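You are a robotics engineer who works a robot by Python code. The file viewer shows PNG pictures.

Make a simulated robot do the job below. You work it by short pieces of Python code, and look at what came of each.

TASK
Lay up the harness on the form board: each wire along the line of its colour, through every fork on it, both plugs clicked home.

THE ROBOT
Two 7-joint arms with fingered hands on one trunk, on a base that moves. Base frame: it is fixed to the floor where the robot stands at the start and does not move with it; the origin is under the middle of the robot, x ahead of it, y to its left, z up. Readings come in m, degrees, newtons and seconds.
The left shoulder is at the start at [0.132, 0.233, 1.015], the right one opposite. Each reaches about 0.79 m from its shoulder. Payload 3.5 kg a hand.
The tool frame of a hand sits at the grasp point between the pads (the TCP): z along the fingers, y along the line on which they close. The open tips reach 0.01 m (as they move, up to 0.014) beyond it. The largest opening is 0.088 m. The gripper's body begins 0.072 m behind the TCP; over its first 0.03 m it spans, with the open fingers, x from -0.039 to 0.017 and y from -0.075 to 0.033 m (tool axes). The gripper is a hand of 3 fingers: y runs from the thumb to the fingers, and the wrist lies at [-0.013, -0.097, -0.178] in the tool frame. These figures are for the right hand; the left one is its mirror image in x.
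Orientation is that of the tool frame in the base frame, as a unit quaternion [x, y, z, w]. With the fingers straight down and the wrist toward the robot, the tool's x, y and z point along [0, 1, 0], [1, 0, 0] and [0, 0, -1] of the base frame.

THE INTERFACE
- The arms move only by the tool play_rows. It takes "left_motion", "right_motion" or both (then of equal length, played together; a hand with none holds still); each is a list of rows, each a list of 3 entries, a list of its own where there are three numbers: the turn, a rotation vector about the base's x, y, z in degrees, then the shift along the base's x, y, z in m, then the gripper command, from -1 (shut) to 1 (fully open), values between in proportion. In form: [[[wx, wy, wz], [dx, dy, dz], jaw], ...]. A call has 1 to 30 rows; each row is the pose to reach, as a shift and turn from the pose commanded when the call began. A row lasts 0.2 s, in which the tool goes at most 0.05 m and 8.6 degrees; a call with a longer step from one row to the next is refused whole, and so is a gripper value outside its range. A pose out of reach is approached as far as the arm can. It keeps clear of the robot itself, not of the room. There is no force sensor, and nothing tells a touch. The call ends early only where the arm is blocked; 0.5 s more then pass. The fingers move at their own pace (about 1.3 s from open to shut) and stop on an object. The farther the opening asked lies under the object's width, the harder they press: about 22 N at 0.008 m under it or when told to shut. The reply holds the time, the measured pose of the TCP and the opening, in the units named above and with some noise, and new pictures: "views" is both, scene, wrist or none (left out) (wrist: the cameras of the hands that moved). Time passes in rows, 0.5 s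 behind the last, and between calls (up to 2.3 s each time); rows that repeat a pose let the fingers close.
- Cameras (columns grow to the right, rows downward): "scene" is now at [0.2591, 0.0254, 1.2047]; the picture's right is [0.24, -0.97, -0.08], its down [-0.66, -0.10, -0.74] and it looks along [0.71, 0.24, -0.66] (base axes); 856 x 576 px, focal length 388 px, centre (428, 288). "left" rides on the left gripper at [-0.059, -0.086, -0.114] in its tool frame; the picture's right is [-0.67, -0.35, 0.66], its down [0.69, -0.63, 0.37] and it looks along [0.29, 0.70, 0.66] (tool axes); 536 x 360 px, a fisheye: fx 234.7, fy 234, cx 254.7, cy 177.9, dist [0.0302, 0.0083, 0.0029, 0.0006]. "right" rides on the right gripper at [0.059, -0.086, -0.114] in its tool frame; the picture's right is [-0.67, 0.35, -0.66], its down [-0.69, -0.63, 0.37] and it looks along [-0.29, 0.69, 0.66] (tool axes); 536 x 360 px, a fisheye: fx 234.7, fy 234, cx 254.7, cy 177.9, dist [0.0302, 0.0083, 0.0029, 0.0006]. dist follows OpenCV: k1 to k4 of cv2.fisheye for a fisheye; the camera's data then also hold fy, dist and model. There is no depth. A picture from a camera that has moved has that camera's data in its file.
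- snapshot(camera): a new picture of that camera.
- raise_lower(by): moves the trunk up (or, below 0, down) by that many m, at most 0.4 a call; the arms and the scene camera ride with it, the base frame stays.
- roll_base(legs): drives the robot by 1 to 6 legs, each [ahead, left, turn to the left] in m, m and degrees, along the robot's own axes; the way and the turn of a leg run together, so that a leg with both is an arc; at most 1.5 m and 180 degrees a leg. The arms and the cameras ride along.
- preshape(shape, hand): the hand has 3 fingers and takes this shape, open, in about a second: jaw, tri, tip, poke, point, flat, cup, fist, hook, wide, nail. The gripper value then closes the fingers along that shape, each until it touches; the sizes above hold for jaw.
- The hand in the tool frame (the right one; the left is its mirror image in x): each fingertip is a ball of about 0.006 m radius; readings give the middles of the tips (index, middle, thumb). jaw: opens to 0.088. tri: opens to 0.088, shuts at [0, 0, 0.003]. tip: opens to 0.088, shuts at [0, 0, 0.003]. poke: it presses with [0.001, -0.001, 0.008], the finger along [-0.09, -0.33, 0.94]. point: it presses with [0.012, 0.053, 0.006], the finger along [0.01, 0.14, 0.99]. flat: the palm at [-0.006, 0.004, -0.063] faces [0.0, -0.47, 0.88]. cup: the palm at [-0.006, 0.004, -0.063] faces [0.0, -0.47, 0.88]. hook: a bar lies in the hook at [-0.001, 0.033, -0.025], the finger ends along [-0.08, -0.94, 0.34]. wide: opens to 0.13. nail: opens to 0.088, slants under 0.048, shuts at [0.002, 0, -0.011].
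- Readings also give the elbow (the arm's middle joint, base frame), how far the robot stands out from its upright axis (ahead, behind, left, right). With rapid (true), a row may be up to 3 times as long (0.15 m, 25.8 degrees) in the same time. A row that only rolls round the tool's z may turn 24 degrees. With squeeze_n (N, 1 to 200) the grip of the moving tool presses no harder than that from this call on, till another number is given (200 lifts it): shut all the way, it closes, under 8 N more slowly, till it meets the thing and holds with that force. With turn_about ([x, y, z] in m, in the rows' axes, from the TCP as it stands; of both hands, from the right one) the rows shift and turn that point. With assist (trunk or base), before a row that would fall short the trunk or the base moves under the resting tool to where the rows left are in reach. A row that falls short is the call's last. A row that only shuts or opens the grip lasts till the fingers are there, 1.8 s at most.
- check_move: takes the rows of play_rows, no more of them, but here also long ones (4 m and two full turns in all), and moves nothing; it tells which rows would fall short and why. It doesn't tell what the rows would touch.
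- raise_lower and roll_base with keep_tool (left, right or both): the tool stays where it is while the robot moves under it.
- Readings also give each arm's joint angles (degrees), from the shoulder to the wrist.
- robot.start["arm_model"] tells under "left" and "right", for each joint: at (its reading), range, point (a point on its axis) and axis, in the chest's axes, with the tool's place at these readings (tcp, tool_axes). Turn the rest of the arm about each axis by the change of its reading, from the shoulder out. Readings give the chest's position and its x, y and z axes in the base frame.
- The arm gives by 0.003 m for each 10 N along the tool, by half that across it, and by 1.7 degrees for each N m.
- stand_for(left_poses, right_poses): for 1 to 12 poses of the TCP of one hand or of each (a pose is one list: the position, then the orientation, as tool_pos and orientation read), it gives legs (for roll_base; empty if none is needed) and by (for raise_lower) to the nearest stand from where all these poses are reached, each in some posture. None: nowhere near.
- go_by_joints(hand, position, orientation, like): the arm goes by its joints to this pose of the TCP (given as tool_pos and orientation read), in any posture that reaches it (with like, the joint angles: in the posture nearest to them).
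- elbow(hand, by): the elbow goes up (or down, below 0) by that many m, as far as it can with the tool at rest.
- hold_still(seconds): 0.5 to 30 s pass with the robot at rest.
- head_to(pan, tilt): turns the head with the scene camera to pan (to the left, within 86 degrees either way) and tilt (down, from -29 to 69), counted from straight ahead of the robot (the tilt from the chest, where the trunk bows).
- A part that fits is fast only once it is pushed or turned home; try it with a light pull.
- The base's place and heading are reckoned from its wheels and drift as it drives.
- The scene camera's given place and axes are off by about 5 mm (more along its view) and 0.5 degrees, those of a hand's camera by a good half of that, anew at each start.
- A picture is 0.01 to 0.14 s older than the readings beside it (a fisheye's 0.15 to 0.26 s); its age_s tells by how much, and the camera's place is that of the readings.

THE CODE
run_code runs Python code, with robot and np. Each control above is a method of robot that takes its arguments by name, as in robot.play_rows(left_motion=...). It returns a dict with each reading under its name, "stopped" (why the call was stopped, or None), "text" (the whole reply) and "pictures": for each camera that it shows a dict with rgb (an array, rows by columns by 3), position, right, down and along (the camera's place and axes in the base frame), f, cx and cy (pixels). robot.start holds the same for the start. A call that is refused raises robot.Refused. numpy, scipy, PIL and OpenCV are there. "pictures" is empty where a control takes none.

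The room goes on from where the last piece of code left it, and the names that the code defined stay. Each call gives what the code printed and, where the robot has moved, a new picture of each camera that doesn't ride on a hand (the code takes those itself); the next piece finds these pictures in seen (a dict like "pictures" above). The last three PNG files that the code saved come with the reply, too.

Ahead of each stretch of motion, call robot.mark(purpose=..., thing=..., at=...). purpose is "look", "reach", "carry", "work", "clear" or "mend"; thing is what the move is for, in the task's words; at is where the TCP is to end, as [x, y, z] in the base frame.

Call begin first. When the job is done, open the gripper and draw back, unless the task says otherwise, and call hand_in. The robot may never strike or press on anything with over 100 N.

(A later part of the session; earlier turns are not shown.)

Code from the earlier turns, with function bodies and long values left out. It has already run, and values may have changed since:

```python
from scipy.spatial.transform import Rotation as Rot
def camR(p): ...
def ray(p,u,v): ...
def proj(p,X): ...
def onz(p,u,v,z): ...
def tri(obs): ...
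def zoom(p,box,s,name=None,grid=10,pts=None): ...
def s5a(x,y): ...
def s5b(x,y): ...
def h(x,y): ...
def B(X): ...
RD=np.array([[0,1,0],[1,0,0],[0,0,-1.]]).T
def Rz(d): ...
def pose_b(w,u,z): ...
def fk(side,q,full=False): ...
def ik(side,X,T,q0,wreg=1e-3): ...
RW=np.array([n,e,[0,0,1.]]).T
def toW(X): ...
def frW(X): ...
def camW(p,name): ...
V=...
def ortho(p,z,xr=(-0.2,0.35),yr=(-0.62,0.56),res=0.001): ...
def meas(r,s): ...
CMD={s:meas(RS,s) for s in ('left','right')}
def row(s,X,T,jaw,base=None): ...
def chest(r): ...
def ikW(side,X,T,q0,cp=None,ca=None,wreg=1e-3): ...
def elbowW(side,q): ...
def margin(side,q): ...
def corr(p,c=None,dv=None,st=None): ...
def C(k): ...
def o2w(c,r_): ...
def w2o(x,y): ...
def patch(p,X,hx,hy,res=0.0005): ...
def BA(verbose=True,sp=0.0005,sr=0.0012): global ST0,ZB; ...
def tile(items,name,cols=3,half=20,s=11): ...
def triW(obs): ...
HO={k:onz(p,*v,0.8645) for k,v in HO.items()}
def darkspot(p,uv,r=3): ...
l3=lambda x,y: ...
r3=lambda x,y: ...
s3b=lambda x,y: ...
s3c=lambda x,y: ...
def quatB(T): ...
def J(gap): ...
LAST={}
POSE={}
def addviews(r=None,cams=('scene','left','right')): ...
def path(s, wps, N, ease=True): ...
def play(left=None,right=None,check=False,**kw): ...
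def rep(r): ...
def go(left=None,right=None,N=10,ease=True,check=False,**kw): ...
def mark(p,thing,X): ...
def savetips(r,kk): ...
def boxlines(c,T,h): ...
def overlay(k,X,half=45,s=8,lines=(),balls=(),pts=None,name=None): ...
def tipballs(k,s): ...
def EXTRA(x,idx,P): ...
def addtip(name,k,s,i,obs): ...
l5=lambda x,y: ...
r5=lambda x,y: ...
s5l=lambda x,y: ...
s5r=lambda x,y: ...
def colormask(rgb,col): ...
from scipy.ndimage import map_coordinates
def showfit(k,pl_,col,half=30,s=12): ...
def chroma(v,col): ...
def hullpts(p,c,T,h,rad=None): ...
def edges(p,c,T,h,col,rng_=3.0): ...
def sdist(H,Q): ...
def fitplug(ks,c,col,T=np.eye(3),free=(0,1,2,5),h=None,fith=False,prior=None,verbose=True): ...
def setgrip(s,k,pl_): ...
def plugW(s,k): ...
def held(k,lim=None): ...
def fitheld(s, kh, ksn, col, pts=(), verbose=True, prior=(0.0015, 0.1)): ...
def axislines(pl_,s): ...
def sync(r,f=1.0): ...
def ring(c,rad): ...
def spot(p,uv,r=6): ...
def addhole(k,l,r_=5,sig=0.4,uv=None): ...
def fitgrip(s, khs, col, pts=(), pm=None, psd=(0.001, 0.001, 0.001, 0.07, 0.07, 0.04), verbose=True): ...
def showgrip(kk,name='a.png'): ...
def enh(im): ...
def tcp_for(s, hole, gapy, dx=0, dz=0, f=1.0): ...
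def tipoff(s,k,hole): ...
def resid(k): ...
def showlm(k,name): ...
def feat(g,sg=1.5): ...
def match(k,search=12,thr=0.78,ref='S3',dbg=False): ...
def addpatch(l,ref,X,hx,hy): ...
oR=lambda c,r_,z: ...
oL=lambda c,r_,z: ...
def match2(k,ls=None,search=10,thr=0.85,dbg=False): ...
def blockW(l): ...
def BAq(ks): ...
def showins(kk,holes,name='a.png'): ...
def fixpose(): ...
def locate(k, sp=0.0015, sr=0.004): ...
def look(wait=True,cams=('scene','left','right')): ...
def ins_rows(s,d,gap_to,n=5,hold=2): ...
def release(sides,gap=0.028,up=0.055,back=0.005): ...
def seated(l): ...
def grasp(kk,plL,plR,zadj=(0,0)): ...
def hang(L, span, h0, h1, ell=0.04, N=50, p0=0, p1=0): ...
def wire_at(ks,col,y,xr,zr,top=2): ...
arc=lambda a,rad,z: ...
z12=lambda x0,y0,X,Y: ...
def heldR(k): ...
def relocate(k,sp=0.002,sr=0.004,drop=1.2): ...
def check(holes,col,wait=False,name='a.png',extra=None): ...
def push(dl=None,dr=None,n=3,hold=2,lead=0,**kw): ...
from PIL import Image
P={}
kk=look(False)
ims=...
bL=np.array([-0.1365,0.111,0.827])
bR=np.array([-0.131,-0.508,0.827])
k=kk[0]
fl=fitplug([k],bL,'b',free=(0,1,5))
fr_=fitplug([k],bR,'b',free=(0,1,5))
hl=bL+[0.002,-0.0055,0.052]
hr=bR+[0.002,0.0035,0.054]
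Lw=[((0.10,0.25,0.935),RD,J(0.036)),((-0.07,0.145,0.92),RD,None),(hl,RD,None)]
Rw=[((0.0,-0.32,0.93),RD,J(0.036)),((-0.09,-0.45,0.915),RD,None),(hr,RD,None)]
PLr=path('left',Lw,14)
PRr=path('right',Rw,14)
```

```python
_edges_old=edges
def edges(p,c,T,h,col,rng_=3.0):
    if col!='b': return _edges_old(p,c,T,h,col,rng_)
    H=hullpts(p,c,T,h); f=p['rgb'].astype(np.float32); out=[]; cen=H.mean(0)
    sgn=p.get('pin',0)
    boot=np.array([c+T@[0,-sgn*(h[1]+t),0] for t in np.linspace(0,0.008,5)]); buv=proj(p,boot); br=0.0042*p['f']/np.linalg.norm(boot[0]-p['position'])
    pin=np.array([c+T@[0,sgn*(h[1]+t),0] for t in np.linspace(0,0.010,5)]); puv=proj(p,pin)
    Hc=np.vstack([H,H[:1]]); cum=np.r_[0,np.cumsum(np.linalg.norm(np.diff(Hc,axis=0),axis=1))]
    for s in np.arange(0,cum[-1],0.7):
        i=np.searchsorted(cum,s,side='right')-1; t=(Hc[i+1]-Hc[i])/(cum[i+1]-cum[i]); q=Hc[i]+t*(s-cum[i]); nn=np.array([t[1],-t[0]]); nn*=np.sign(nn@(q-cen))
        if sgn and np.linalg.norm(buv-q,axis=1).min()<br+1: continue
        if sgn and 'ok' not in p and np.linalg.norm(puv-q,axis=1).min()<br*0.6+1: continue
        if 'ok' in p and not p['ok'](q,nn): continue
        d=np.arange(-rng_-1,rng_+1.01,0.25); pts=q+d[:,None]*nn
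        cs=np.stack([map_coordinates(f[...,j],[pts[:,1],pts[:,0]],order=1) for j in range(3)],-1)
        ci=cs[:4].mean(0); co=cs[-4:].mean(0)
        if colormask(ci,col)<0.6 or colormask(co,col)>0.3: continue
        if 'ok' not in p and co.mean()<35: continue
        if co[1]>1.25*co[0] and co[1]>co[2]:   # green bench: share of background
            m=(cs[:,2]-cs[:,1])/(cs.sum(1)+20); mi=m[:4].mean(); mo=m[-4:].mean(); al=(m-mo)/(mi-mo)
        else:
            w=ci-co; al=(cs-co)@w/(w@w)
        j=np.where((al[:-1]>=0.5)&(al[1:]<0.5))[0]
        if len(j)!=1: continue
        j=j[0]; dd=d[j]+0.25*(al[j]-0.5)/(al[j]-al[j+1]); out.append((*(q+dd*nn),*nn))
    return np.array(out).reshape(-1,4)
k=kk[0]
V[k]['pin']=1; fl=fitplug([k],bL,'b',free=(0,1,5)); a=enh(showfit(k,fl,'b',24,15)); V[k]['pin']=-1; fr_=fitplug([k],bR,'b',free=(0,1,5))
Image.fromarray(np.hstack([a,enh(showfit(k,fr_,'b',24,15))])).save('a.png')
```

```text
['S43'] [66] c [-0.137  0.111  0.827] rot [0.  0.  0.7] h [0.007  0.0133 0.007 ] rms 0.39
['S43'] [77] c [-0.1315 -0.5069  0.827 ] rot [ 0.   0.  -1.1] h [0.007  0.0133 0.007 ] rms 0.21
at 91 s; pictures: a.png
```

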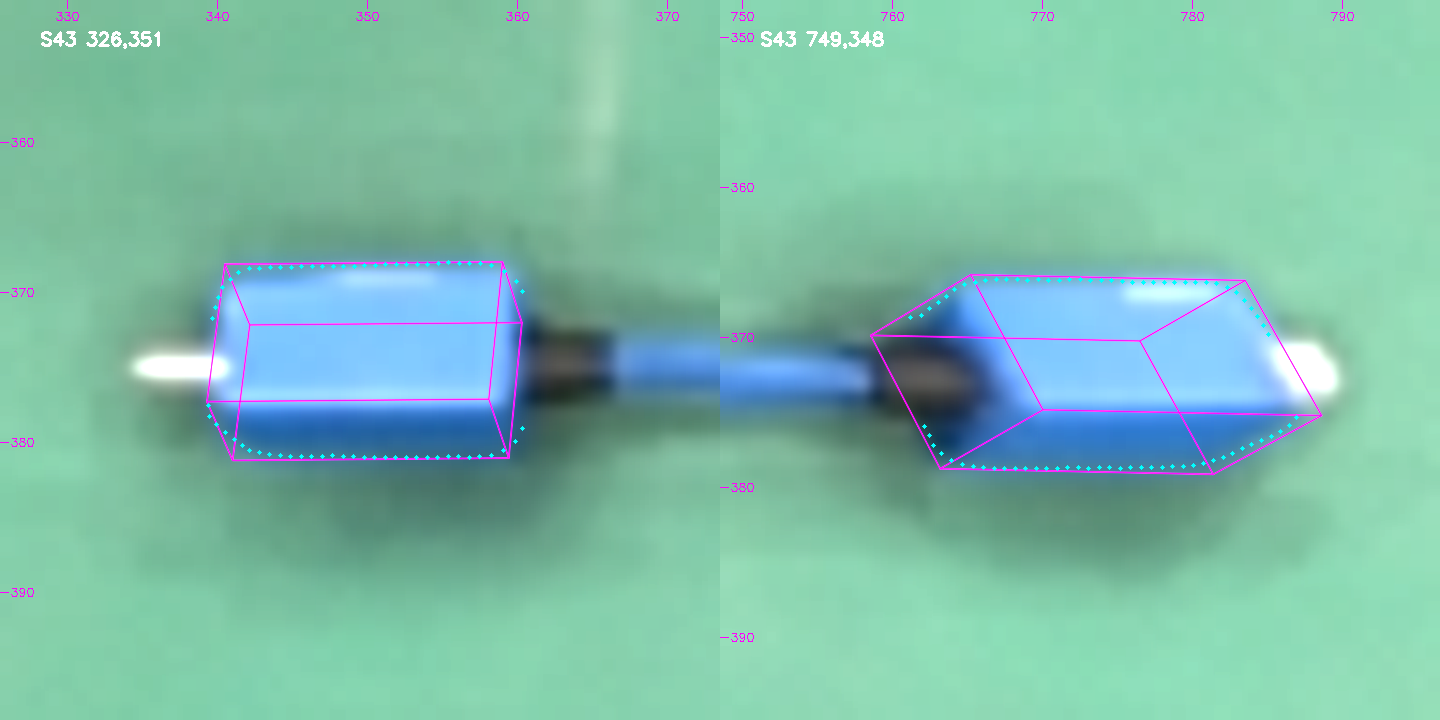

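```python
bL=fl[0].copy(); bR=fr_[0].copy()
hl=bL+[0.002,-0.0055,0.052]; hr=bR+[0.002,0.0035,0.054]
Lw=[((0.10,0.25,0.935),RD,J(0.036)),((-0.07,0.145,0.92),RD,None),(hl,RD,None)]
Rw=[((0.0,-0.32,0.93),RD,J(0.036)),((-0.09,-0.45,0.915),RD,None),(hr,RD,None)]
PLr=path('left',Lw,14); PRr=path('right',Rw,14)
mark('reach','blue plugs',bL+[0,0,0.003])
r=play(PLr+PLr[-1:]*2,PRr+PRr[-1:]*2,squeeze_n=10)
kk=look(False)
V[kk[1]]['pin']=1; V[kk[2]]['pin']=-1
fl=fitplug([kk[1]],bL,'b',free=(0,1,5)); fr_=fitplug([kk[2]],bR,'b',free=(0,1,5))
Image.fromarray(np.hstack([enh(showfit(kk[1],fl,'b')),enh(showfit(kk[2],fr_,'b'))])).save('a.png')
Image.fromarray(np.hstack([enh(overlay(kk[0],seated(l)[0],20,18,boxlines(*seated(l)))) for l in ('X3','X4')])).save('b.png')
V[kk[0]]['pin']=-1
for l,c in (('X3','y'),('X4','r')):
    f=fitplug([kk[0]],seated(l)[0],c,free=(0,1,5)); print(l,np.round((f[0]-seated(l)[0])*1000,1))
V[kk[0]]['pin']=1
for l,c in (('h4','y'),('h1','r')):
    f=fitplug([kk[0]],seated(l)[0],c,free=(0,1,5)); print(l,np.round((f[0]-seated(l)[0])*1000,1))
```

```text
t 95.3 stopped: None chest [-0.4919 -0.      1.1521]
  left [-0.1371  0.1072  0.8787] err mm [-2.1  1.7 -0.3] deg [-0.05 -0.32  0.05] gap 0.0343 q [74, 53, -85, 141, 69, -115, 145]
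  right [-0.1307 -0.5032  0.8791] err mm [-1.2  0.2 -1.9] deg [-0.07  0.09  0.21] gap 0.0362 q [26, 117, -61, 116, 62, -10, 51]
S44 39 dv [-0.2 -0.2  0.1] [-0.01 -0.01  0.02] rms 0.28
L44 7 dv [-0.7 -1.6  0.7] [-0.02 -0.07  0.07] rms 0.33
R44 3 dv [ 0.3 -0.3 -0.4] [-0.03  0.04 -0.09] rms 0.43
  L44 seen TCP [-0.1371  0.1058  0.8785] vs reading [ 0.1 -1.4 -0.2] vs cmd [-2.1  0.3 -0.5] [ 0.09 -0.16  0.05]
  R44 seen TCP [-0.13   -0.5047  0.8797] vs reading [ 0.6 -1.6  0.6] vs cmd [-0.6 -1.3 -1.3] [-0.16  0.15  0.08]
['L44'] [117] c [-0.1378  0.1096  0.827 ] rot [0.  0.  1.1] h [0.007  0.0133 0.007 ] rms 0.34
['R44'] [114] c [-0.1317 -0.5067  0.827 ] rot [ 0.   0.  -0.1] h [0.007  0.0133 0.007 ] rms 0.3
['S44'] [61] c [ 0.165  -0.3512  0.8605] rot [0.  0.  3.1] h [0.007  0.0133 0.007 ] rms 0.26
X3 [-0.7  0.7  0. ]
['S44'] [65] c [ 0.06   -0.262   0.8604] rot [0.  0.  1.2] h [0.007  0.0133 0.007 ] rms 0.3
X4 [-0.5  1.   0. ]
['S44'] [64] c [0.1047 0.3306 0.8605] rot [ 0.  0. -2.] h [0.007  0.0133 0.007 ] rms 0.19
h4 [-0.8 -1.4  0. ]
['S44'] [58] c [0.2187 0.3315 0.8605] rot [ 0.   0.  -2.6] h [0.007  0.0133 0.007 ] rms 0.23
h1 [-1.1 -0.5  0. ]
at 95 s; pictures: scene, a.png, b.png
```

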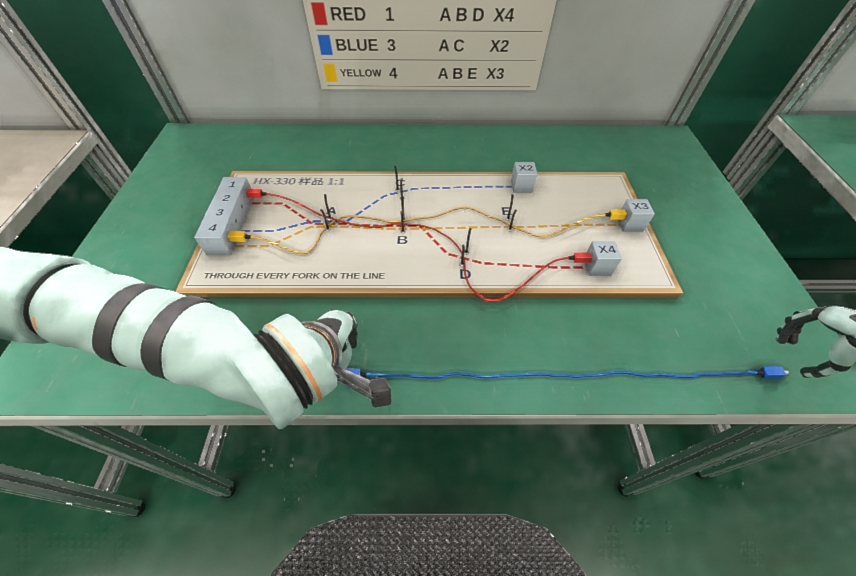

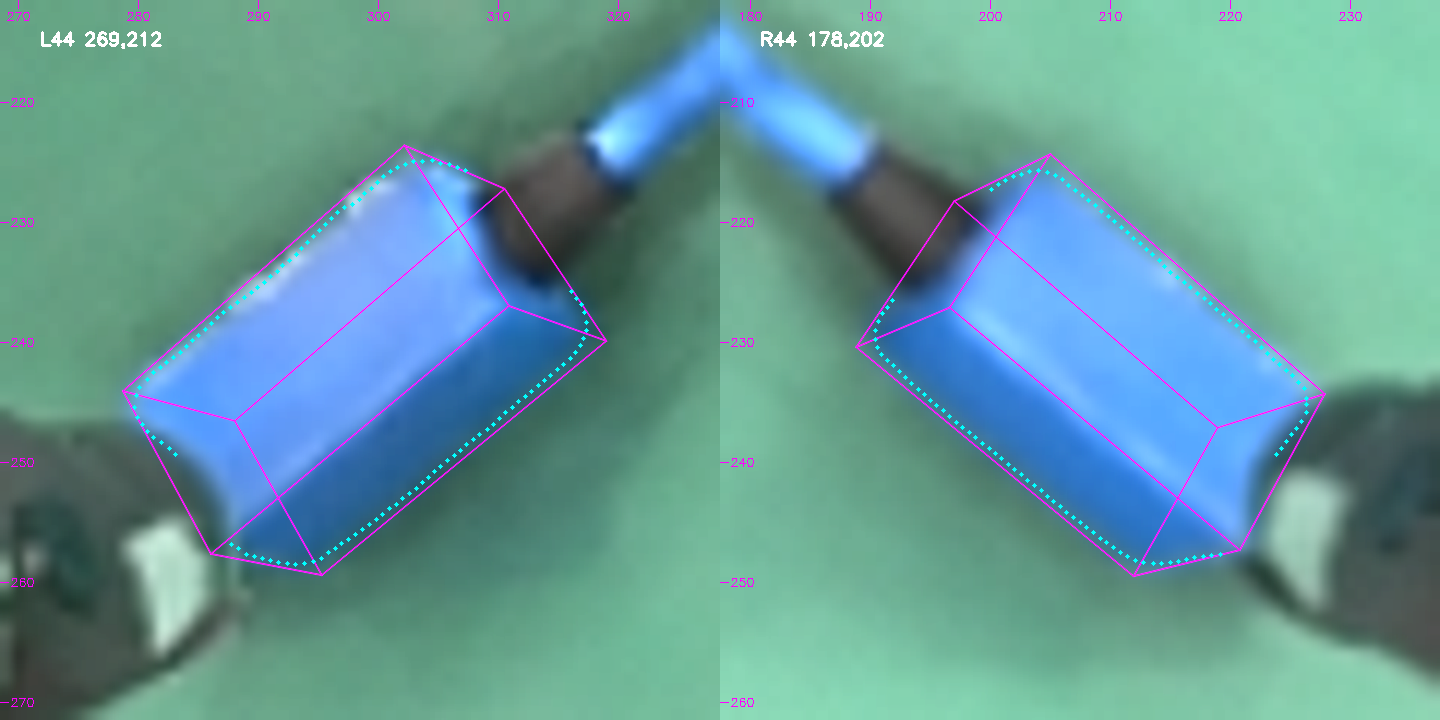

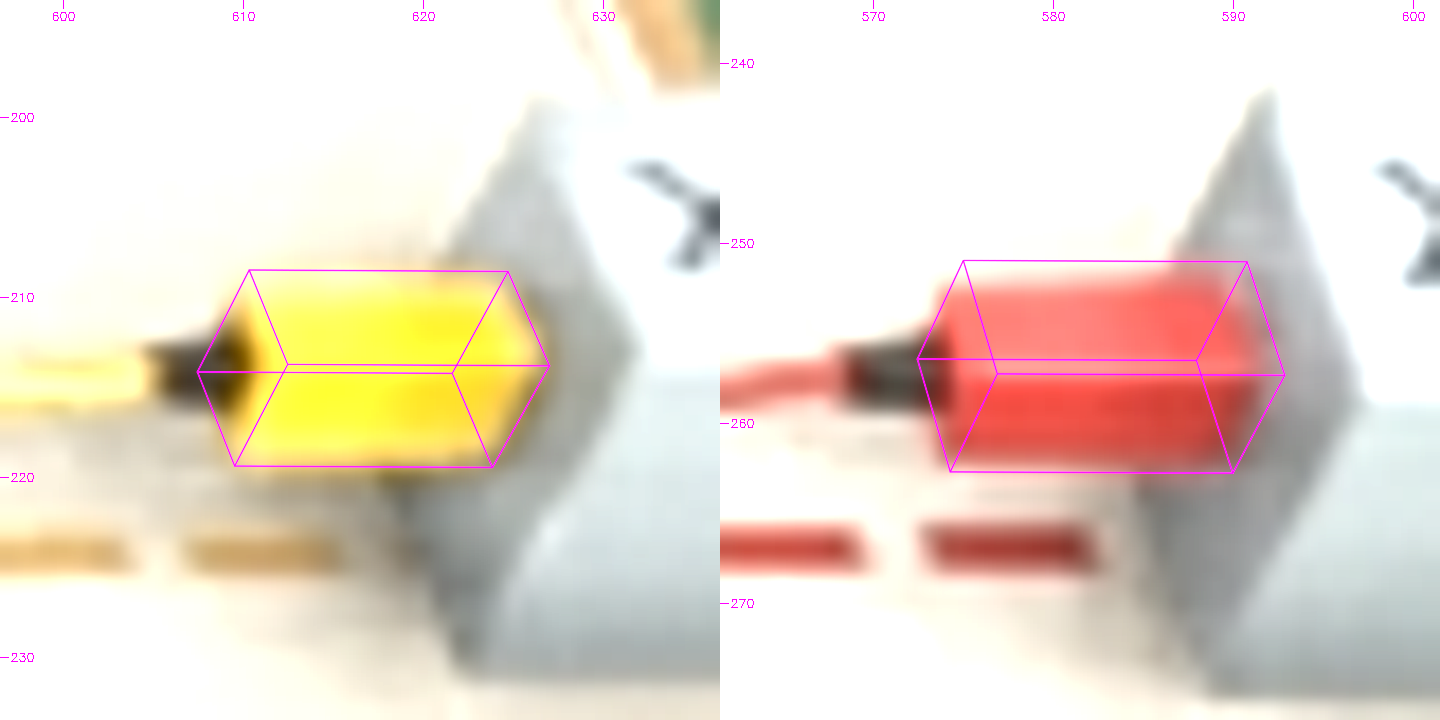

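```python
r=LAST['r']; q0=np.array(r['right_joint angles'])
cp=np.array(r['chest position']); ca=np.array(r['chest axes'])
def tochest(X,T,cp=cp,ca=ca): return ca@(frW(X)-cp), ca@RW@T
def family(side,X,T,q0,cp=cp,ca=ca,n=14,step=8):
    Xc,Tc=tochest(X,T,cp,ca); q,e=ik(side,Xc,Tc,q0); out=[]
    def Jac(q):
        x0,t0=fk(side,q); Jm=[]
        for i in range(7):
            d=q.copy(); d[i]+=0.01; x,t=fk(side,d); Jm.append(np.r_[x-x0,Rot.from_matrix(t@t0.T).as_rotvec()]/0.01)
        return np.array(Jm).T
    for sg in (-1,1):
        qq=q.copy(); prev=None; L=[]
        for i in range(n):
            v=np.linalg.svd(Jac(qq))[2][-1]
            if prev is None: v=v*sg*np.sign(v[np.abs(v).argmax()])
            else: v=v*np.sign(v@prev)
            prev=v; qq,e2=ik(side,Xc,Tc,qq+step*v,1e-4)
            if e2>0.002: break
            L.append(qq.copy())
        out=(L[::-1]+[q]) if sg==-1 else out+L
    for qq in out: print(np.round(qq),np.round(toW(cp+ca.T@fk(side,qq,True)[2][3]),3),'*' if qq is q else '')
family('right',bR+[0.002,0.0035,0.003],RD,q0,step=12)
```

```text
[ 103.  107. -146.  110.   13.   -9.   95.] [-0.403 -0.527  1.234] 
[ 103.  107. -146.  110.   13.   -9.   95.] [-0.403 -0.527  1.234] 
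[ 103.  107. -146.  110.   13.   -9.   95.] [-0.403 -0.527  1.234] 
[ 103.  107. -146.  110.   13.   -9.   95.] [-0.403 -0.527  1.234] 
[  99.  107. -141.  110.   16.   -9.   91.] [-0.405 -0.528  1.233] 
[  91.  108. -133.  110.   20.   -9.   87.] [-0.407 -0.529  1.231] 
[  84.  108. -125.  111.   24.  -10.   84.] [-0.409 -0.529  1.229] 
[  76.  108. -117.  111.   26.  -10.   81.] [-0.411 -0.53   1.228] 
[  68.  108. -108.  111.   29.  -10.   79.] [-0.412 -0.531  1.227] 
[  60.  108. -100.  111.   31.  -10.   77.] [-0.413 -0.531  1.226] 
[ 52. 108. -91. 111.  33. -10.  76.] [-0.414 -0.531  1.225] 
[ 44. 108. -83. 111.  35. -11.  74.] [-0.416 -0.532  1.223] 
[ 36. 108. -74. 111.  37. -11.  73.] [-0.417 -0.532  1.222] 
[ 28. 108. -66. 111.  39. -11.  71.] [-0.418 -0.532  1.221] 
[ 20. 108. -57. 111.  41. -11.  69.] [-0.42  -0.533  1.22 ] *
[ 12. 108. -49. 110.  43. -12.  67.] [-0.421 -0.533  1.218] 
[  4. 107. -41. 110.  46. -12.  64.] [-0.424 -0.534  1.216] 
[ -3. 107. -33. 110.  49. -13.  61.] [-0.427 -0.535  1.213] 
[-10. 106. -25. 109.  53. -14.  57.] [-0.431 -0.536  1.209] 
[-17. 104. -17. 109.  58. -15.  52.] [-0.437 -0.537  1.203] 
[-21. 101. -10. 108.  63. -18.  46.] [-0.445 -0.54   1.192] 
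[-24.  97.  -5. 108.  68. -23.  40.] [-0.458 -0.542  1.176] 
[-24.  91.   0. 108.  72. -29.  35.] [-0.472 -0.543  1.154] 
[-24.  85.   5. 108.  75. -36.  31.] [-0.487 -0.541  1.126] 
[-22.  78.   9. 108.  76. -44.  27.] [-0.499 -0.536  1.095] 
[-20.  71.  12. 108.  77. -52.  25.] [-0.508 -0.527  1.062] 
[-17.  64.  16. 109.  78. -60.  22.] [-0.513 -0.514  1.029] 
[-15.  57.  20. 109.  78. -68.  20.] [-0.513 -0.498  0.997] 
[-11.  50.  24. 109.  78. -76.  18.] [-0.508 -0.479  0.967]
at 95 s; pictures: none, as the robot has not moved
```

```python
P={}
for s,k,pl_ in (('left',kk[1],fl),('right',kk[2],fr_)):
    sg=1 if s=='left' else -1; g=CMD[s][0]+(pl_[0]+[0.0012,-sg*0.0037,0.0035]-POSE[k][0])
    P[s]=path(s,[(g+[0,0,0.015],RD,J(0.031)),(g,RD,J(0.028))],5); P[s]+=P[s][-1:]*2
r=play(P['left'],P['right'],squeeze_n=10)
kk=look(False)
held(kk[1],229); held(kk[2],214)
fl2=fitplug([kk[1]],fl[0],'b',free=(0,1,5)); fr2=fitplug([kk[2]],fr_[0],'b',free=(0,1,5))
print('plug-TCP',np.round((fl2[0]-POSE[kk[1]][0])*1000,1),np.round((fr2[0]-POSE[kk[2]][0])*1000,1)); print(r['left_fingertips'],r['right_fingertips'])
Image.fromarray(np.hstack([enh(showfit(kk[1],fl2,'b',36,10)),enh(showfit(kk[2],fr2,'b',36,10))])).save('a.png')
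```

```text
t 96.9 stopped: None chest [-0.493  -0.001   1.1536]
  left [-0.1367  0.1094  0.8317] err mm [-2.2  3.8  0.7] deg [-0.05 -0.32  0.05] gap 0.0279 q [69, 50, -89, 136, 58, -110, 142]
  right [-0.1305 -0.5005  0.8299] err mm [-0.6  1.1 -1.9] deg [-0.09 -0.07  0.21] gap 0.0253 q [27, 109, -66, 112, 33, -11, 77]
S45 37 dv [-0.1 -0.2  0.1] [-0.  0. -0.] rms 0.27
L45 5 dv [ 0.4 -0.6 -0.4] [-0.02  0.04  0.04] rms 0.19
R45 no landmarks
  L45 seen TCP [-0.1362  0.1064  0.83  ] vs reading [ 0.5 -3.  -1.7] vs cmd [-1.6  0.8 -1. ] [ 0.17 -0.22  0.01]
  R45 seen TCP [-0.1289 -0.5006  0.8289] vs reading [ 1.6 -0.1 -1. ] vs cmd [ 1.   1.  -2.9] [-0.07  0.03  0.15]
['L45'] [76] c [-0.1374  0.1092  0.827 ] rot [0.  0.  1.1] h [0.007  0.0133 0.007 ] rms 0.37
['R45'] [46] c [-0.1303 -0.5043  0.827 ] rot [0.  0.  0.9] h [0.007  0.0133 0.007 ] rms 0.18
plug-TCP [-1.2  2.8 -3. ] [-1.4 -3.7 -1.9]
[[-0.0051, 0.0196, 0.0024], [0.0086, 0.0196, 0.0037], [-0.0006, -0.0207, 0.0029]] [[0.0047, 0.0202, 0.0036], [-0.0097, 0.0199, 0.0048], [-0.0003, -0.0199, 0.003]]
at 97 s; pictures: scene, a.png
```

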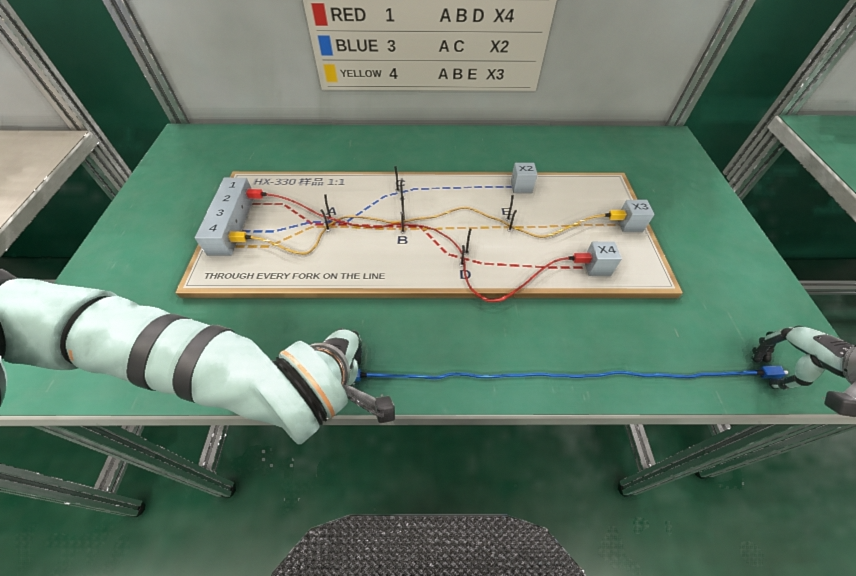

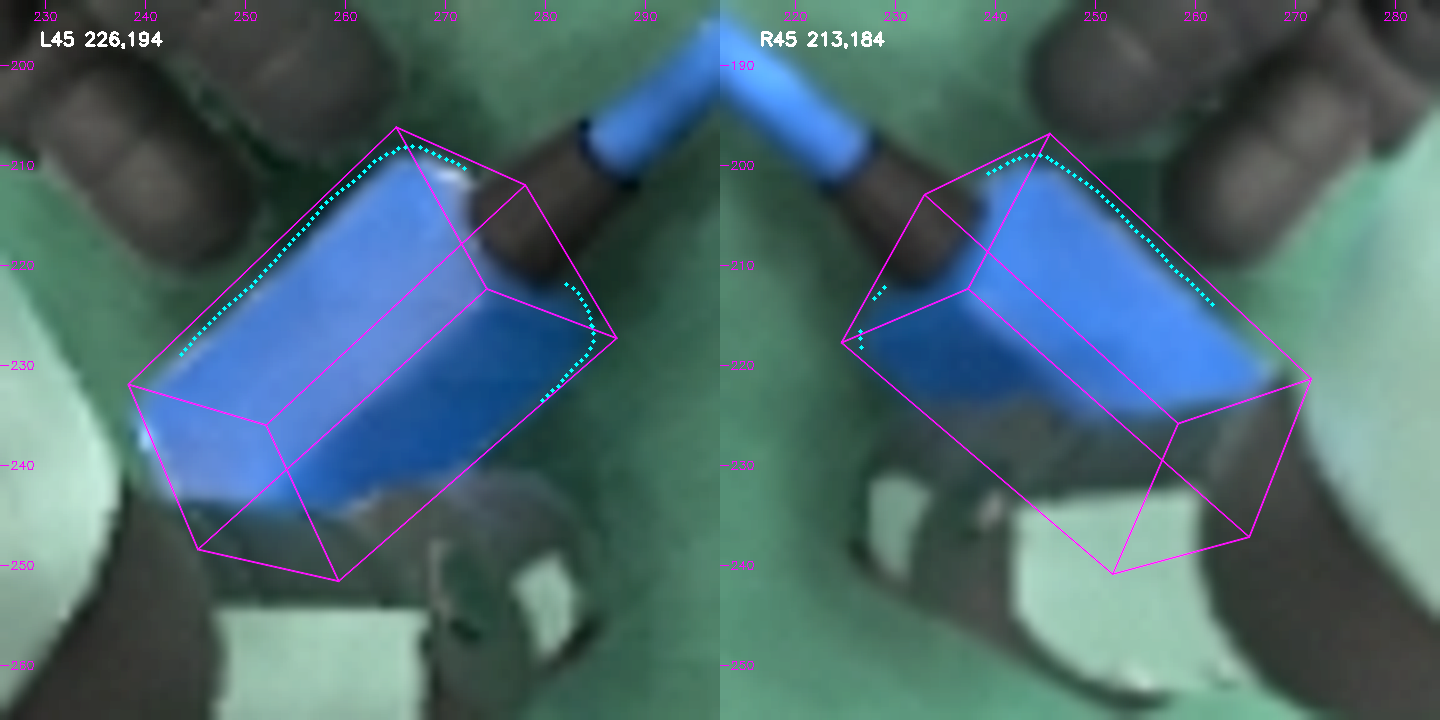

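```python
gl=CMD['left'][0]+[0,-0.0006,0]; gr=CMD['right'][0]+[0,0,0.0004]
r=play([(gl,RD,-1)]*4,[(gr,RD,-1)]*4,squeeze_n=10)
kk=look(False); print(r['left_fingertips'],r['right_fingertips'])
held(kk[1],229); held(kk[2],214)
fl3=fitplug([kk[1]],fl2[0],'b',free=(0,1,5)); fr3=fitplug([kk[2]],fr2[0],'b',free=(0,1,5))
print('plug-TCP',np.round((fl3[0]-POSE[kk[1]][0])*1000,1),np.round((fr3[0]-POSE[kk[2]][0])*1000,1))
Image.fromarray(np.hstack([enh(showfit(kk[1],fl3,'b',36,10)),enh(showfit(kk[2],fr3,'b',36,10))])).save('a.png')
```

```text
t 98.9 stopped: None chest [-0.4928 -0.0013  1.1535]
  left [-0.1356  0.1067  0.8313] err mm [-1.1  1.7  0.3] deg [-0.05 -0.32  0.05] gap 0.0096 q [69, 50, -89, 136, 58, -110, 142]
  right [-0.1307 -0.5005  0.8297] err mm [-0.8  1.1 -2.5] deg [-0.07  0.09  0.21] gap 0.009 q [27, 109, -66, 112, 33, -11, 77]
S46 38 dv [-0.3 -0.1 -0. ] [-0.01 -0.02 -0.01] rms 0.26
L46 4 dv [ 0.  -1.1  0. ] [-0.03 -0.01 -0.1 ] rms 0.18
R46 no landmarks
  L46 seen TCP [-0.1363  0.1054  0.8298] vs reading [-0.7 -1.3 -1.5] vs cmd [-1.8  0.4 -1.2] [ 0.14 -0.18  0.03]
  R46 seen TCP [-0.1291 -0.5005  0.8287] vs reading [ 1.6 -0.  -1. ] vs cmd [ 0.8  1.1 -3.5] [-0.07  0.08  0.15]
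[[-0.0036, 0.012, 0.003], [0.0084, 0.0108, 0.0033], [0.0001, -0.0099, 0.0024]] [[0.0043, 0.0106, 0.003], [-0.0099, 0.0102, 0.0034], [0.0006, -0.0109, 0.0025]]
['L46'] [73] c [-0.1356  0.1094  0.827 ] rot [0.  0.  1.8] h [0.007  0.0133 0.007 ] rms 0.22
['R46'] [54] c [-0.1296 -0.5042  0.827 ] rot [ 0.   0.  -0.5] h [0.007  0.0133 0.007 ] rms 0.4
plug-TCP [ 0.7  4.  -2.8] [-0.5 -3.6 -1.7]
at 99 s; pictures: scene, a.png
```

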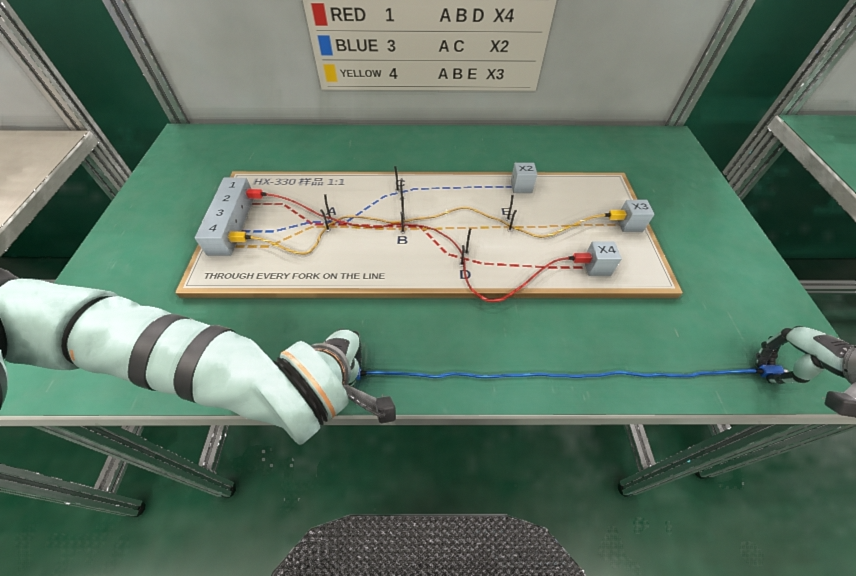

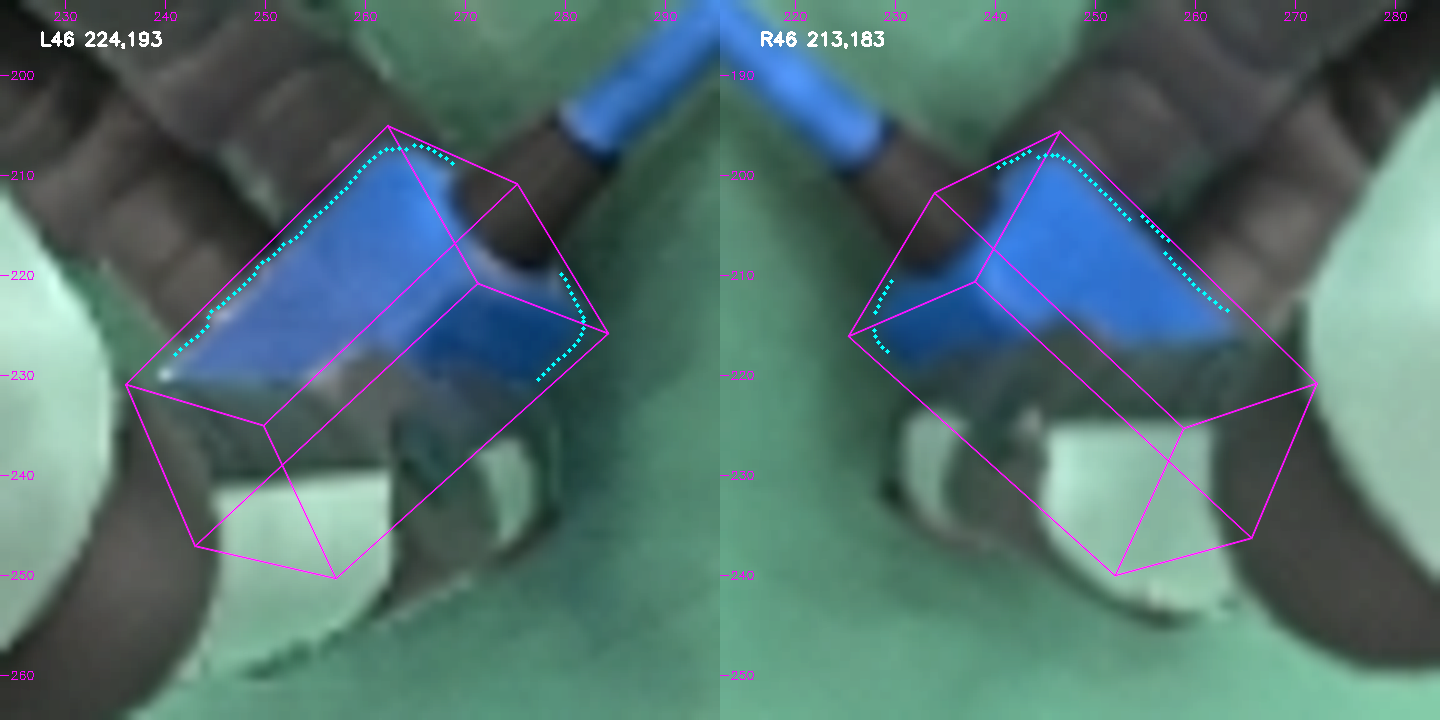

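```python
setgrip('left',kk[1],fl3); setgrip('right',kk[2],(fr3[0]+[0,0,-0.0008],fr3[1],fr3[2]))
KG=kk
def poseB(X,T): return [float(v) for v in frW(np.array(X,float))]+[float(v) for v in Rot.from_matrix(RW@T).as_quat()]
def Ry(d): return Rot.from_euler('y',d,degrees=True).as_matrix()
def sf(L,R_):
    o=robot.stand_for(left_poses=[poseB(*a) for a in L],right_poses=[poseB(*a) for a in R_]); print(o['text'] if o else None)
h3p=((0.1436,0.33,0.864),RD); x2p=((0.2747,-0.16,0.864),RD)
sf([h3p],[x2p])
sf([h3p,((0.0,0.43,0.9),Rz(30)@RD)],[x2p,((0.32,-0.05,0.9),Rz(20)@RD),((0.32,-0.05,1.0),Rz(20)@RD)])
sf([h3p,((0.06,0.36,1.08),Rz(25)@RD),((0.22,0.38,1.08),RD)],[x2p,((0.27,-0.14,0.95),RD)])
```

```text
left [0.004  0.0007 0.0028]
right [-0.0036 -0.0005  0.0025]
legs: [[0.15, 0.0, 0.0]]
by: -0.1
legs: [[0.15, 0.075, 0.0], [0.0, 0.0, 15.0]]
by: 0.0
legs: [[0.15, 0.0, 0.0]]
by: -0.1
at 99 s; pictures: scene
```

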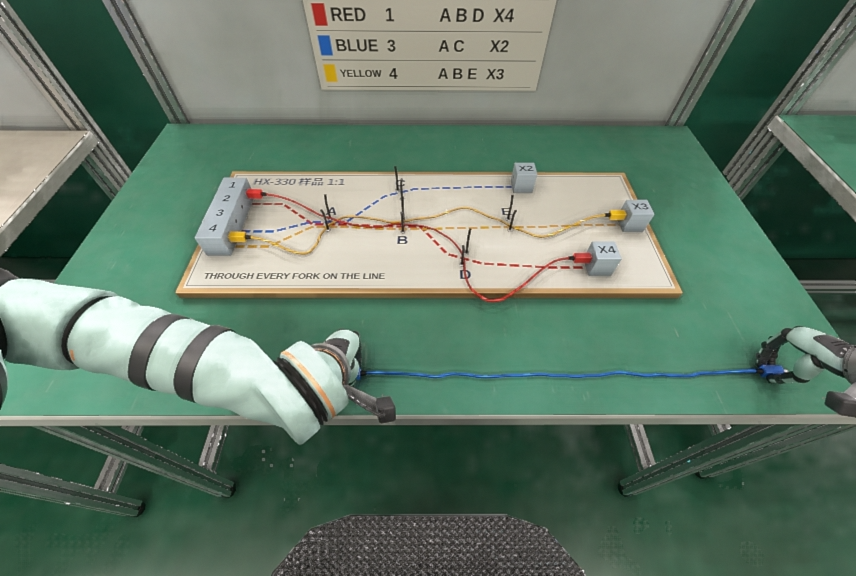

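```python
st=robot.start; print({k:st[k] for k in ('chest position','chest axes','stands out','trunk travel left (down, up)')})
ca0=np.array(st['chest axes']).T; cp0=np.array(st['chest position'])+[-0.506,0,0]
cp1,ca1=chest(LAST['r']); print(cp0,cp1,np.round(ca1,3))
qR=np.array([56,63,-56,102,64,-72,78.]); qL=np.array([75,43,-64,38,90,-51,24.])
def reach(side,X,T,cp,ca):
    q,e=ikW(side,X,T,qR if side=='right' else qL,cp,ca); return np.round(q).astype(int).tolist(),round(e*1000,1)
for X in [(0.2747,-0.17,0.864),(0.2747,-0.14,0.864),(0.30,-0.05,0.895),(0.30,-0.05,0.99),(0.315,-0.075,0.895),(0.315,-0.075,0.99)]:
    for pit in (0,10,20,30):
        print(X,pit,reach('right',X,Ry(-pit)@RD,cp0,ca0))
for X in [(0.008,0.45,0.895),(0.008,0.45,0.99),(0.1436,0.33,0.864)]:
    print(X,reach('left',X,RD,cp0,ca0))
print(Ry(-20)@RD)
```

```text
{'chest position': [0.0721, -0.0005, 1.0082], 'chest axes': [[0.9448, -0.0002, -0.3276], [0.0, 1.0, -0.0006], [0.3276, 0.0006, 0.9448]], 'stands out': [0.604, 0.241, 0.56, 0.462], 'trunk travel left (down, up)': [-0.1, 0.355]}
[-0.4339 -0.0005  1.0082] [-0.4928 -0.0013  1.1535] [[ 0.991  0.001  0.136]
 [-0.001  1.    -0.001]
 [-0.136  0.001  0.991]]
(0.2747, -0.17, 0.864) 0 ([97, 38, -50, 50, 77, -83, 55], np.float64(0.0))
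(0.2747, -0.17, 0.864) 10 ([92, 43, -52, 65, 67, -75, 63], np.float64(0.0))
(0.2747, -0.17, 0.864) 20 ([87, 47, -52, 75, 53, -69, 71], np.float64(0.0))
(0.2747, -0.17, 0.864) 30 ([82, 48, -51, 81, 37, -64, 79], np.float64(0.0))
(0.2747, -0.14, 0.864) 0 ([99, 34, -51, 48, 76, -83, 57], np.float64(0.0))
(0.2747, -0.14, 0.864) 10 ([94, 40, -53, 63, 66, -77, 66], np.float64(0.0))
(0.2747, -0.14, 0.864) 20 ([89, 43, -53, 73, 52, -71, 74], np.float64(0.0))
(0.2747, -0.14, 0.864) 30 ([84, 44, -52, 80, 36, -67, 82], np.float64(0.0))
(0.3, -0.05, 0.895) 0 ([115, 13, -63, 11, 84, -70, 45], np.float64(11.1))
(0.3, -0.05, 0.895) 10 ([106, 22, -55, 36, 65, -73, 61], np.float64(0.0))
(0.3, -0.05, 0.895) 20 ([101, 28, -57, 53, 53, -70, 73], np.float64(0.0))
(0.3, -0.05, 0.895) 30 ([96, 30, -57, 63, 38, -68, 83], np.float64(0.0))
(0.3, -0.05, 0.99) 0 ([123, 16, -56, 11, 83, -78, 45], np.float64(22.1))
(0.3, -0.05, 0.99) 10 ([120, 17, -51, 19, 71, -75, 50], np.float64(0.2))
(0.3, -0.05, 0.99) 20 ([111, 28, -54, 48, 61, -76, 67], np.float64(0.0))
(0.3, -0.05, 0.99) 30 ([105, 32, -55, 60, 49, -73, 77], np.float64(0.0))
(0.315, -0.075, 0.895) 0 ([114, 16, -62, 11, 84, -68, 41], np.float64(16.9))
(0.315, -0.075, 0.895) 10 ([108, 21, -54, 29, 66, -68, 53], np.float64(0.1))
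(0.315, -0.075, 0.895) 20 ([101, 29, -57, 49, 54, -66, 68], np.float64(0.0))
(0.315, -0.075, 0.895) 30 ([96, 32, -57, 60, 38, -63, 79], np.float64(0.0))
(0.315, -0.075, 0.99) 0 ([122, 18, -57, 11, 84, -76, 42], np.float64(27.8))
(0.315, -0.075, 0.99) 10 ([121, 17, -58, 11, 79, -69, 42], np.float64(4.7))
(0.315, -0.075, 0.99) 20 ([111, 28, -54, 43, 62, -72, 61], np.float64(0.0))
(0.315, -0.075, 0.99) 30 ([105, 33, -55, 57, 49, -69, 72], np.float64(0.0))
(0.008, 0.45, 0.895) ([19, 80, 24, 110, 103, -97, 50], np.float64(0.0))
(0.008, 0.45, 0.99) ([32, 90, 22, 102, 118, -107, 54], np.float64(0.0))
(0.1436, 0.33, 0.864) ([85, 81, -59, 95, 92, -73, 60], np.float64(0.0))
[[ 0.      0.9397  0.342 ]
 [ 1.      0.      0.    ]
 [ 0.      0.342  -0.9397]]
at 99 s; pictures: none, as the robot has not moved
```

```python
BO=0.018; LF=0.577
def pair(M,ang,d,zl,zr):
    u=np.array([-np.sin(np.radians(ang)),np.cos(np.radians(ang))])
    a=M+u*d/2; b=M-u*d/2
    return np.array([a[0],a[1]+BO,zl]),np.array([b[0],b[1]-BO,zr])
def unpair(XL,XR):
    a=XL[:2]-[0,BO]; b=XR[:2]+[0,BO]; v=a-b
    return (a+b)/2,np.degrees(np.arctan2(-v[0],v[1])),np.linalg.norm(v)
def wiremodel(XL,XR,n=60):
    a=XL-[0,BO,0.003]; b=XR+[0,BO,-0.003]; d=np.linalg.norm(a-b); S=np.sqrt(3*d*max(LF-d,0)/8); t=np.linspace(0,1,n)[:,None]
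    return a+(b-a)*t-np.array([0,0,1])*4*S*t*(1-t)
def floorz(P):
    x,y=P[:,0],P[:,1]; z=np.full(len(P),0.82)
    z[(x>-0.03)&(y>-0.45)&(y<0.43)]=0.845
    for c in ((0.163,0.186),(0.159,0.046),(0.249,0.056),(0.079,-0.0655),(0.164,-0.155)): z[(abs(x-c[0])<0.035)&(abs(y-c[1])<0.02)]=0.888
    for l in ('X2','X3','X4'): z[(abs(x-HO[l][0])<0.03)&(abs(y-HO[l][1]+0.01)<0.04)]=0.881
    z[(x>0.07)&(x<0.26)&(y>0.31)&(y<0.395)]=0.881
    return z
M0,a0,d0=unpair(CMD['left'][0],CMD['right'][0]); print(M0,a0,d0)
DL=np.array([0.0204,0.431,0.99]); DR=np.array([0.315,-0.075,0.99]); M1,a1,d1=unpair(DL,DR); print(M1,a1,d1)
from scipy.interpolate import PchipInterpolator as PI
fmid=0.58
ts=[0,0.2,0.5,1]; F=PI(ts,[0,0.015,0.2,fmid]); Z=PI(ts,[0,0.05,0.135,0.165]); D=PI(ts,[d0,d0-0.010,0.558,0.558])
N=14; t=np.arange(1,N+1)/N; t=0.35*t+0.65*(3*t**2-2*t**3); Lr=[];Rr=[]
q=np.array(LAST['r']['right_joint angles']); 
for ti in t:
    f=float(F(ti)); XL,XR=pair(M0+(M1-M0)*f,a0+(a1-a0)*f,float(D(ti)),CMD['left'][0][2]+Z(ti),CMD['right'][0][2]+Z(ti))
    Lr.append((XL,RD,-1)); Rr.append((XR,Ry(-25*f)@RD,-1)); Wm=wiremodel(XL,XR); fz=floorz(Wm)
    q,e=ikW('right',XR,Rr[-1][1],q,cp1,ca1)
    print(XL.round(3),XR.round(3),'clear',(Wm[:,2]-fz)[fz>0.821].min().round(3) if (fz>0.821).any() else '-','low',Wm[:,2].min().round(3),np.round(q),round(e*1000,1))
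print(max(np.linalg.norm(a[0]-b[0]) for a,b in zip(Rr[1:],Rr)))
play(Lr,Rr,check=True)
print(reach('left',Lr[-1][0],RD,cp0,ca0),reach('right',Rr[-1][0],Rr[-1][1],cp0,ca0))
```

```text
[-0.1322 -0.1983] 0.46578302107929304 0.5706545688760084
[0.1677 0.178 ] 32.0798359276316 0.554697358926469
[-0.134  0.104  0.839] [-0.13 -0.5   0.84] clear - low 0.794 [ 29. 110. -66. 113.  42. -12.  69.] 0.0
[-0.134  0.103  0.852] [-0.128 -0.498  0.853] clear - low 0.799 [ 30. 111. -66. 114.  47. -12.  65.] 0.0
[-0.133  0.104  0.868] [-0.126 -0.494  0.87 ] clear - low 0.81 [ 30. 113. -64. 116.  55. -13.  60.] 0.0
[-0.131  0.108  0.889] [-0.12  -0.488  0.89 ] clear - low 0.827 [ 30. 116. -61. 117.  64. -15.  53.] 0.0
[-0.125  0.123  0.917] [-0.102 -0.472  0.919] clear - low 0.854 [ 32. 116. -57. 119.  72. -21.  51.] 0.0
[-0.116  0.147  0.947] [-0.071 -0.446  0.948] clear - low 0.882 [ 37. 113. -52. 119.  76. -30.  54.] 0.0
[-0.105  0.172  0.966] [-0.039 -0.418  0.967] clear - low 0.901 [ 42. 107. -48. 119.  77. -41.  59.] 0.0
[-0.096  0.195  0.975] [-0.01  -0.392  0.976] clear 0.085 low 0.91 [ 47.  99. -47. 117.  76. -50.  63.] 0.0
[-0.086  0.218  0.983] [ 0.02  -0.366  0.984] clear 0.073 low 0.918 [ 52.  92. -47. 114.  74. -58.  67.] 0.0
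[-0.076  0.24   0.989] [ 0.049 -0.339  0.99 ] clear 0.076 low 0.923 [ 57.  84. -48. 111.  72. -63.  70.] 0.0
[-0.067  0.261  0.993] [ 0.076 -0.315  0.994] clear 0.082 low 0.927 [ 60.  78. -49. 107.  70. -67.  72.] 0.0
[-0.059  0.278  0.995] [ 0.1   -0.292  0.996] clear 0.084 low 0.929 [ 63.  72. -50. 103.  67. -69.  73.] 0.0
[-0.053  0.293  0.996] [ 0.119 -0.275  0.997] clear 0.046 low 0.93 [ 66.  67. -51.  99.  65. -70.  73.] 0.0
[-0.048  0.302  0.996] [ 0.132 -0.262  0.997] clear 0.047 low 0.931 [ 67.  64. -51.  97.  64. -71.  73.] 0.0
0.04967226963628699
['every row is in reach']
([92, 111, -43, 131, 121, -90, 78], np.float64(0.0)) ([89, 77, -41, 107, 88, -92, 78], np.float64(0.0))
at 99 s; pictures: scene
```

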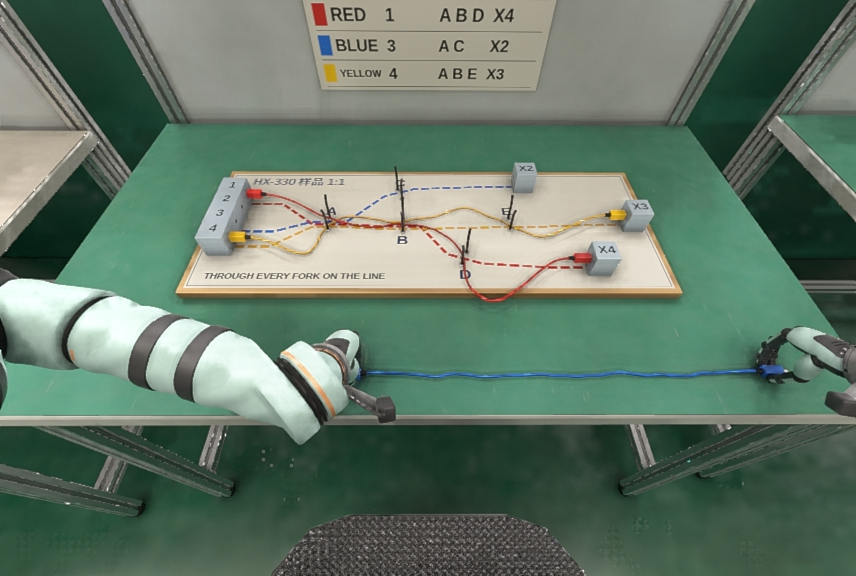

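```python
fmid=0.65
ts=[0,0.2,0.5,1]; F=PI(ts,[0,0.015,0.22,fmid]); Z=PI(ts,[0,0.05,0.135,0.165]); D=PI(ts,[d0,d0-0.010,0.555,0.555])
N=17; t=np.arange(1,N+1)/N; t=0.35*t+0.65*(3*t**2-2*t**3); Lr=[];Rr=[]
for ti in t:
    f=float(F(ti)); XL,XR=pair(M0+(M1-M0)*f,a0+(a1-a0)*f,float(D(ti)),CMD['left'][0][2]+Z(ti),CMD['right'][0][2]+Z(ti))
    Lr.append((XL,RD,-1)); Rr.append((XR,Ry(-25*f)@RD,-1))
if play(Lr,Rr,check=True):
    mark('carry','blue wire',Rr[-1][0])
    r=play(Lr+Lr[-1:],Rr+Rr[-1:])
    kk=look(False)
    for s,k in (('left',kk[1]),('right',kk[2])):
        held(k,229 if s=='left' else 214); g=fitgrip(s,[k],'b',[],psd=(0.001,0.002,0.001,0.04,0.03,0.04))
    Image.fromarray(np.hstack([enh(overlay(k,plugW(s,k)[0],36,10,boxlines(*plugW(s,k)))) for s,k in (('left',kk[1]),('right',kk[2]))])).save('a.png')
    print(r['text'])
```

```text
['every row is in reach']
t 103.5 stopped: None chest [-0.4924  0.0014  1.1548]
  left [-0.0372  0.3243  0.996 ] err mm [-0.4  1.  -0. ] deg [ 0.2  -0.28 -0.11] gap 0.0084 q [33, 81, -15, 125, 88, -90, 75]
  right [ 0.1628 -0.2316  0.995 ] err mm [ 0.6 -0.8 -2.2] deg [-0.13  0.06 -0.11] gap 0.008 q [69, 57, -51, 91, 59, -71, 74]
S47 36 dv [-0.1 -0.   0.1] [-0.02 -0.01  0.  ] rms 0.23
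L47 18 dv [1.2 2.9 0.4] [ 0.12 -0.06  0.08] rms 0.24
R47 10 dv [-0.3  2.2 -0.3] [0.06 0.03 0.08] rms 0.22
  L47 seen TCP [-0.0363  0.3253  0.9948] vs reading [ 0.9  1.  -1.2] vs cmd [ 0.4  1.9 -1.2] [ 0.21 -0.26 -0.11]
  R47 seen TCP [ 0.1633 -0.2301  0.994 ] vs reading [ 0.5  1.4 -1. ] vs cmd [ 1.1  0.6 -3.2] [ 0.01  0.2  -0.01]
left [78] c [ 1.1  4.2 -4.2] rot [-0.4  2.1  1.9] tip [ 0.4 26.7 -4.3] along [] pt res []
right [49] c [-0.1 -4.7 -2.3] rot [-2.4  0.2  1.2] tip [  0.3 -27.2  -1.3] along [] pt res []
time_s: 103.5
left_tool_pos: [0.6119, 0.5277, 0.996]
left_orientation: [0.59, 0.807, 0.003, 0.0]
left_finger_gap: 0.0084
left_shape: jaw
left_fingertips: [[-0.0057, 0.0113, 0.0027], [0.0101, 0.0108, 0.0038], [-0.0002, -0.011, 0.003]]
left_joint angles: [32.9, 81.0, -15.0, 125.1, 88.5, -90.5, 75.0]
left_elbow: [0.254, 0.6245, 1.1207]
right_tool_pos: [0.972, 0.0594, 0.995]
right_orientation: [0.584, 0.799, 0.113, 0.084]
right_finger_gap: 0.008
right_shape: jaw
right_fingertips: [[0.0054, 0.0096, 0.0035], [-0.0091, 0.0103, 0.0036], [0.0002, -0.0128, 0.0019]]
right_joint angles: [69.1, 57.0, -51.4, 90.8, 59.3, -71.1, 73.5]
right_elbow: [0.6832, -0.2395, 1.1149]
left joints allow a turn about the tool's z of: [110.0, -60.0]
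right joints allow a turn about the tool's z of: [110.0, -100.0]
trunk travel left (down, up): [-0.23, 0.225]
robot x, y, heading: [0.2653, 0.074, 17.9]
stands out: [0.705, 0.247, 0.596, 0.498]
chest position: [0.277, 0.0813, 1.1548]
chest axes: [[0.9439, 0.3011, -0.1359], [-0.304, 0.9527, -0.0004], [0.1293, 0.0417, 0.9907]]
head pan, tilt: [0.0, 46.1]
at 104 s; pictures: scene, a.png
```

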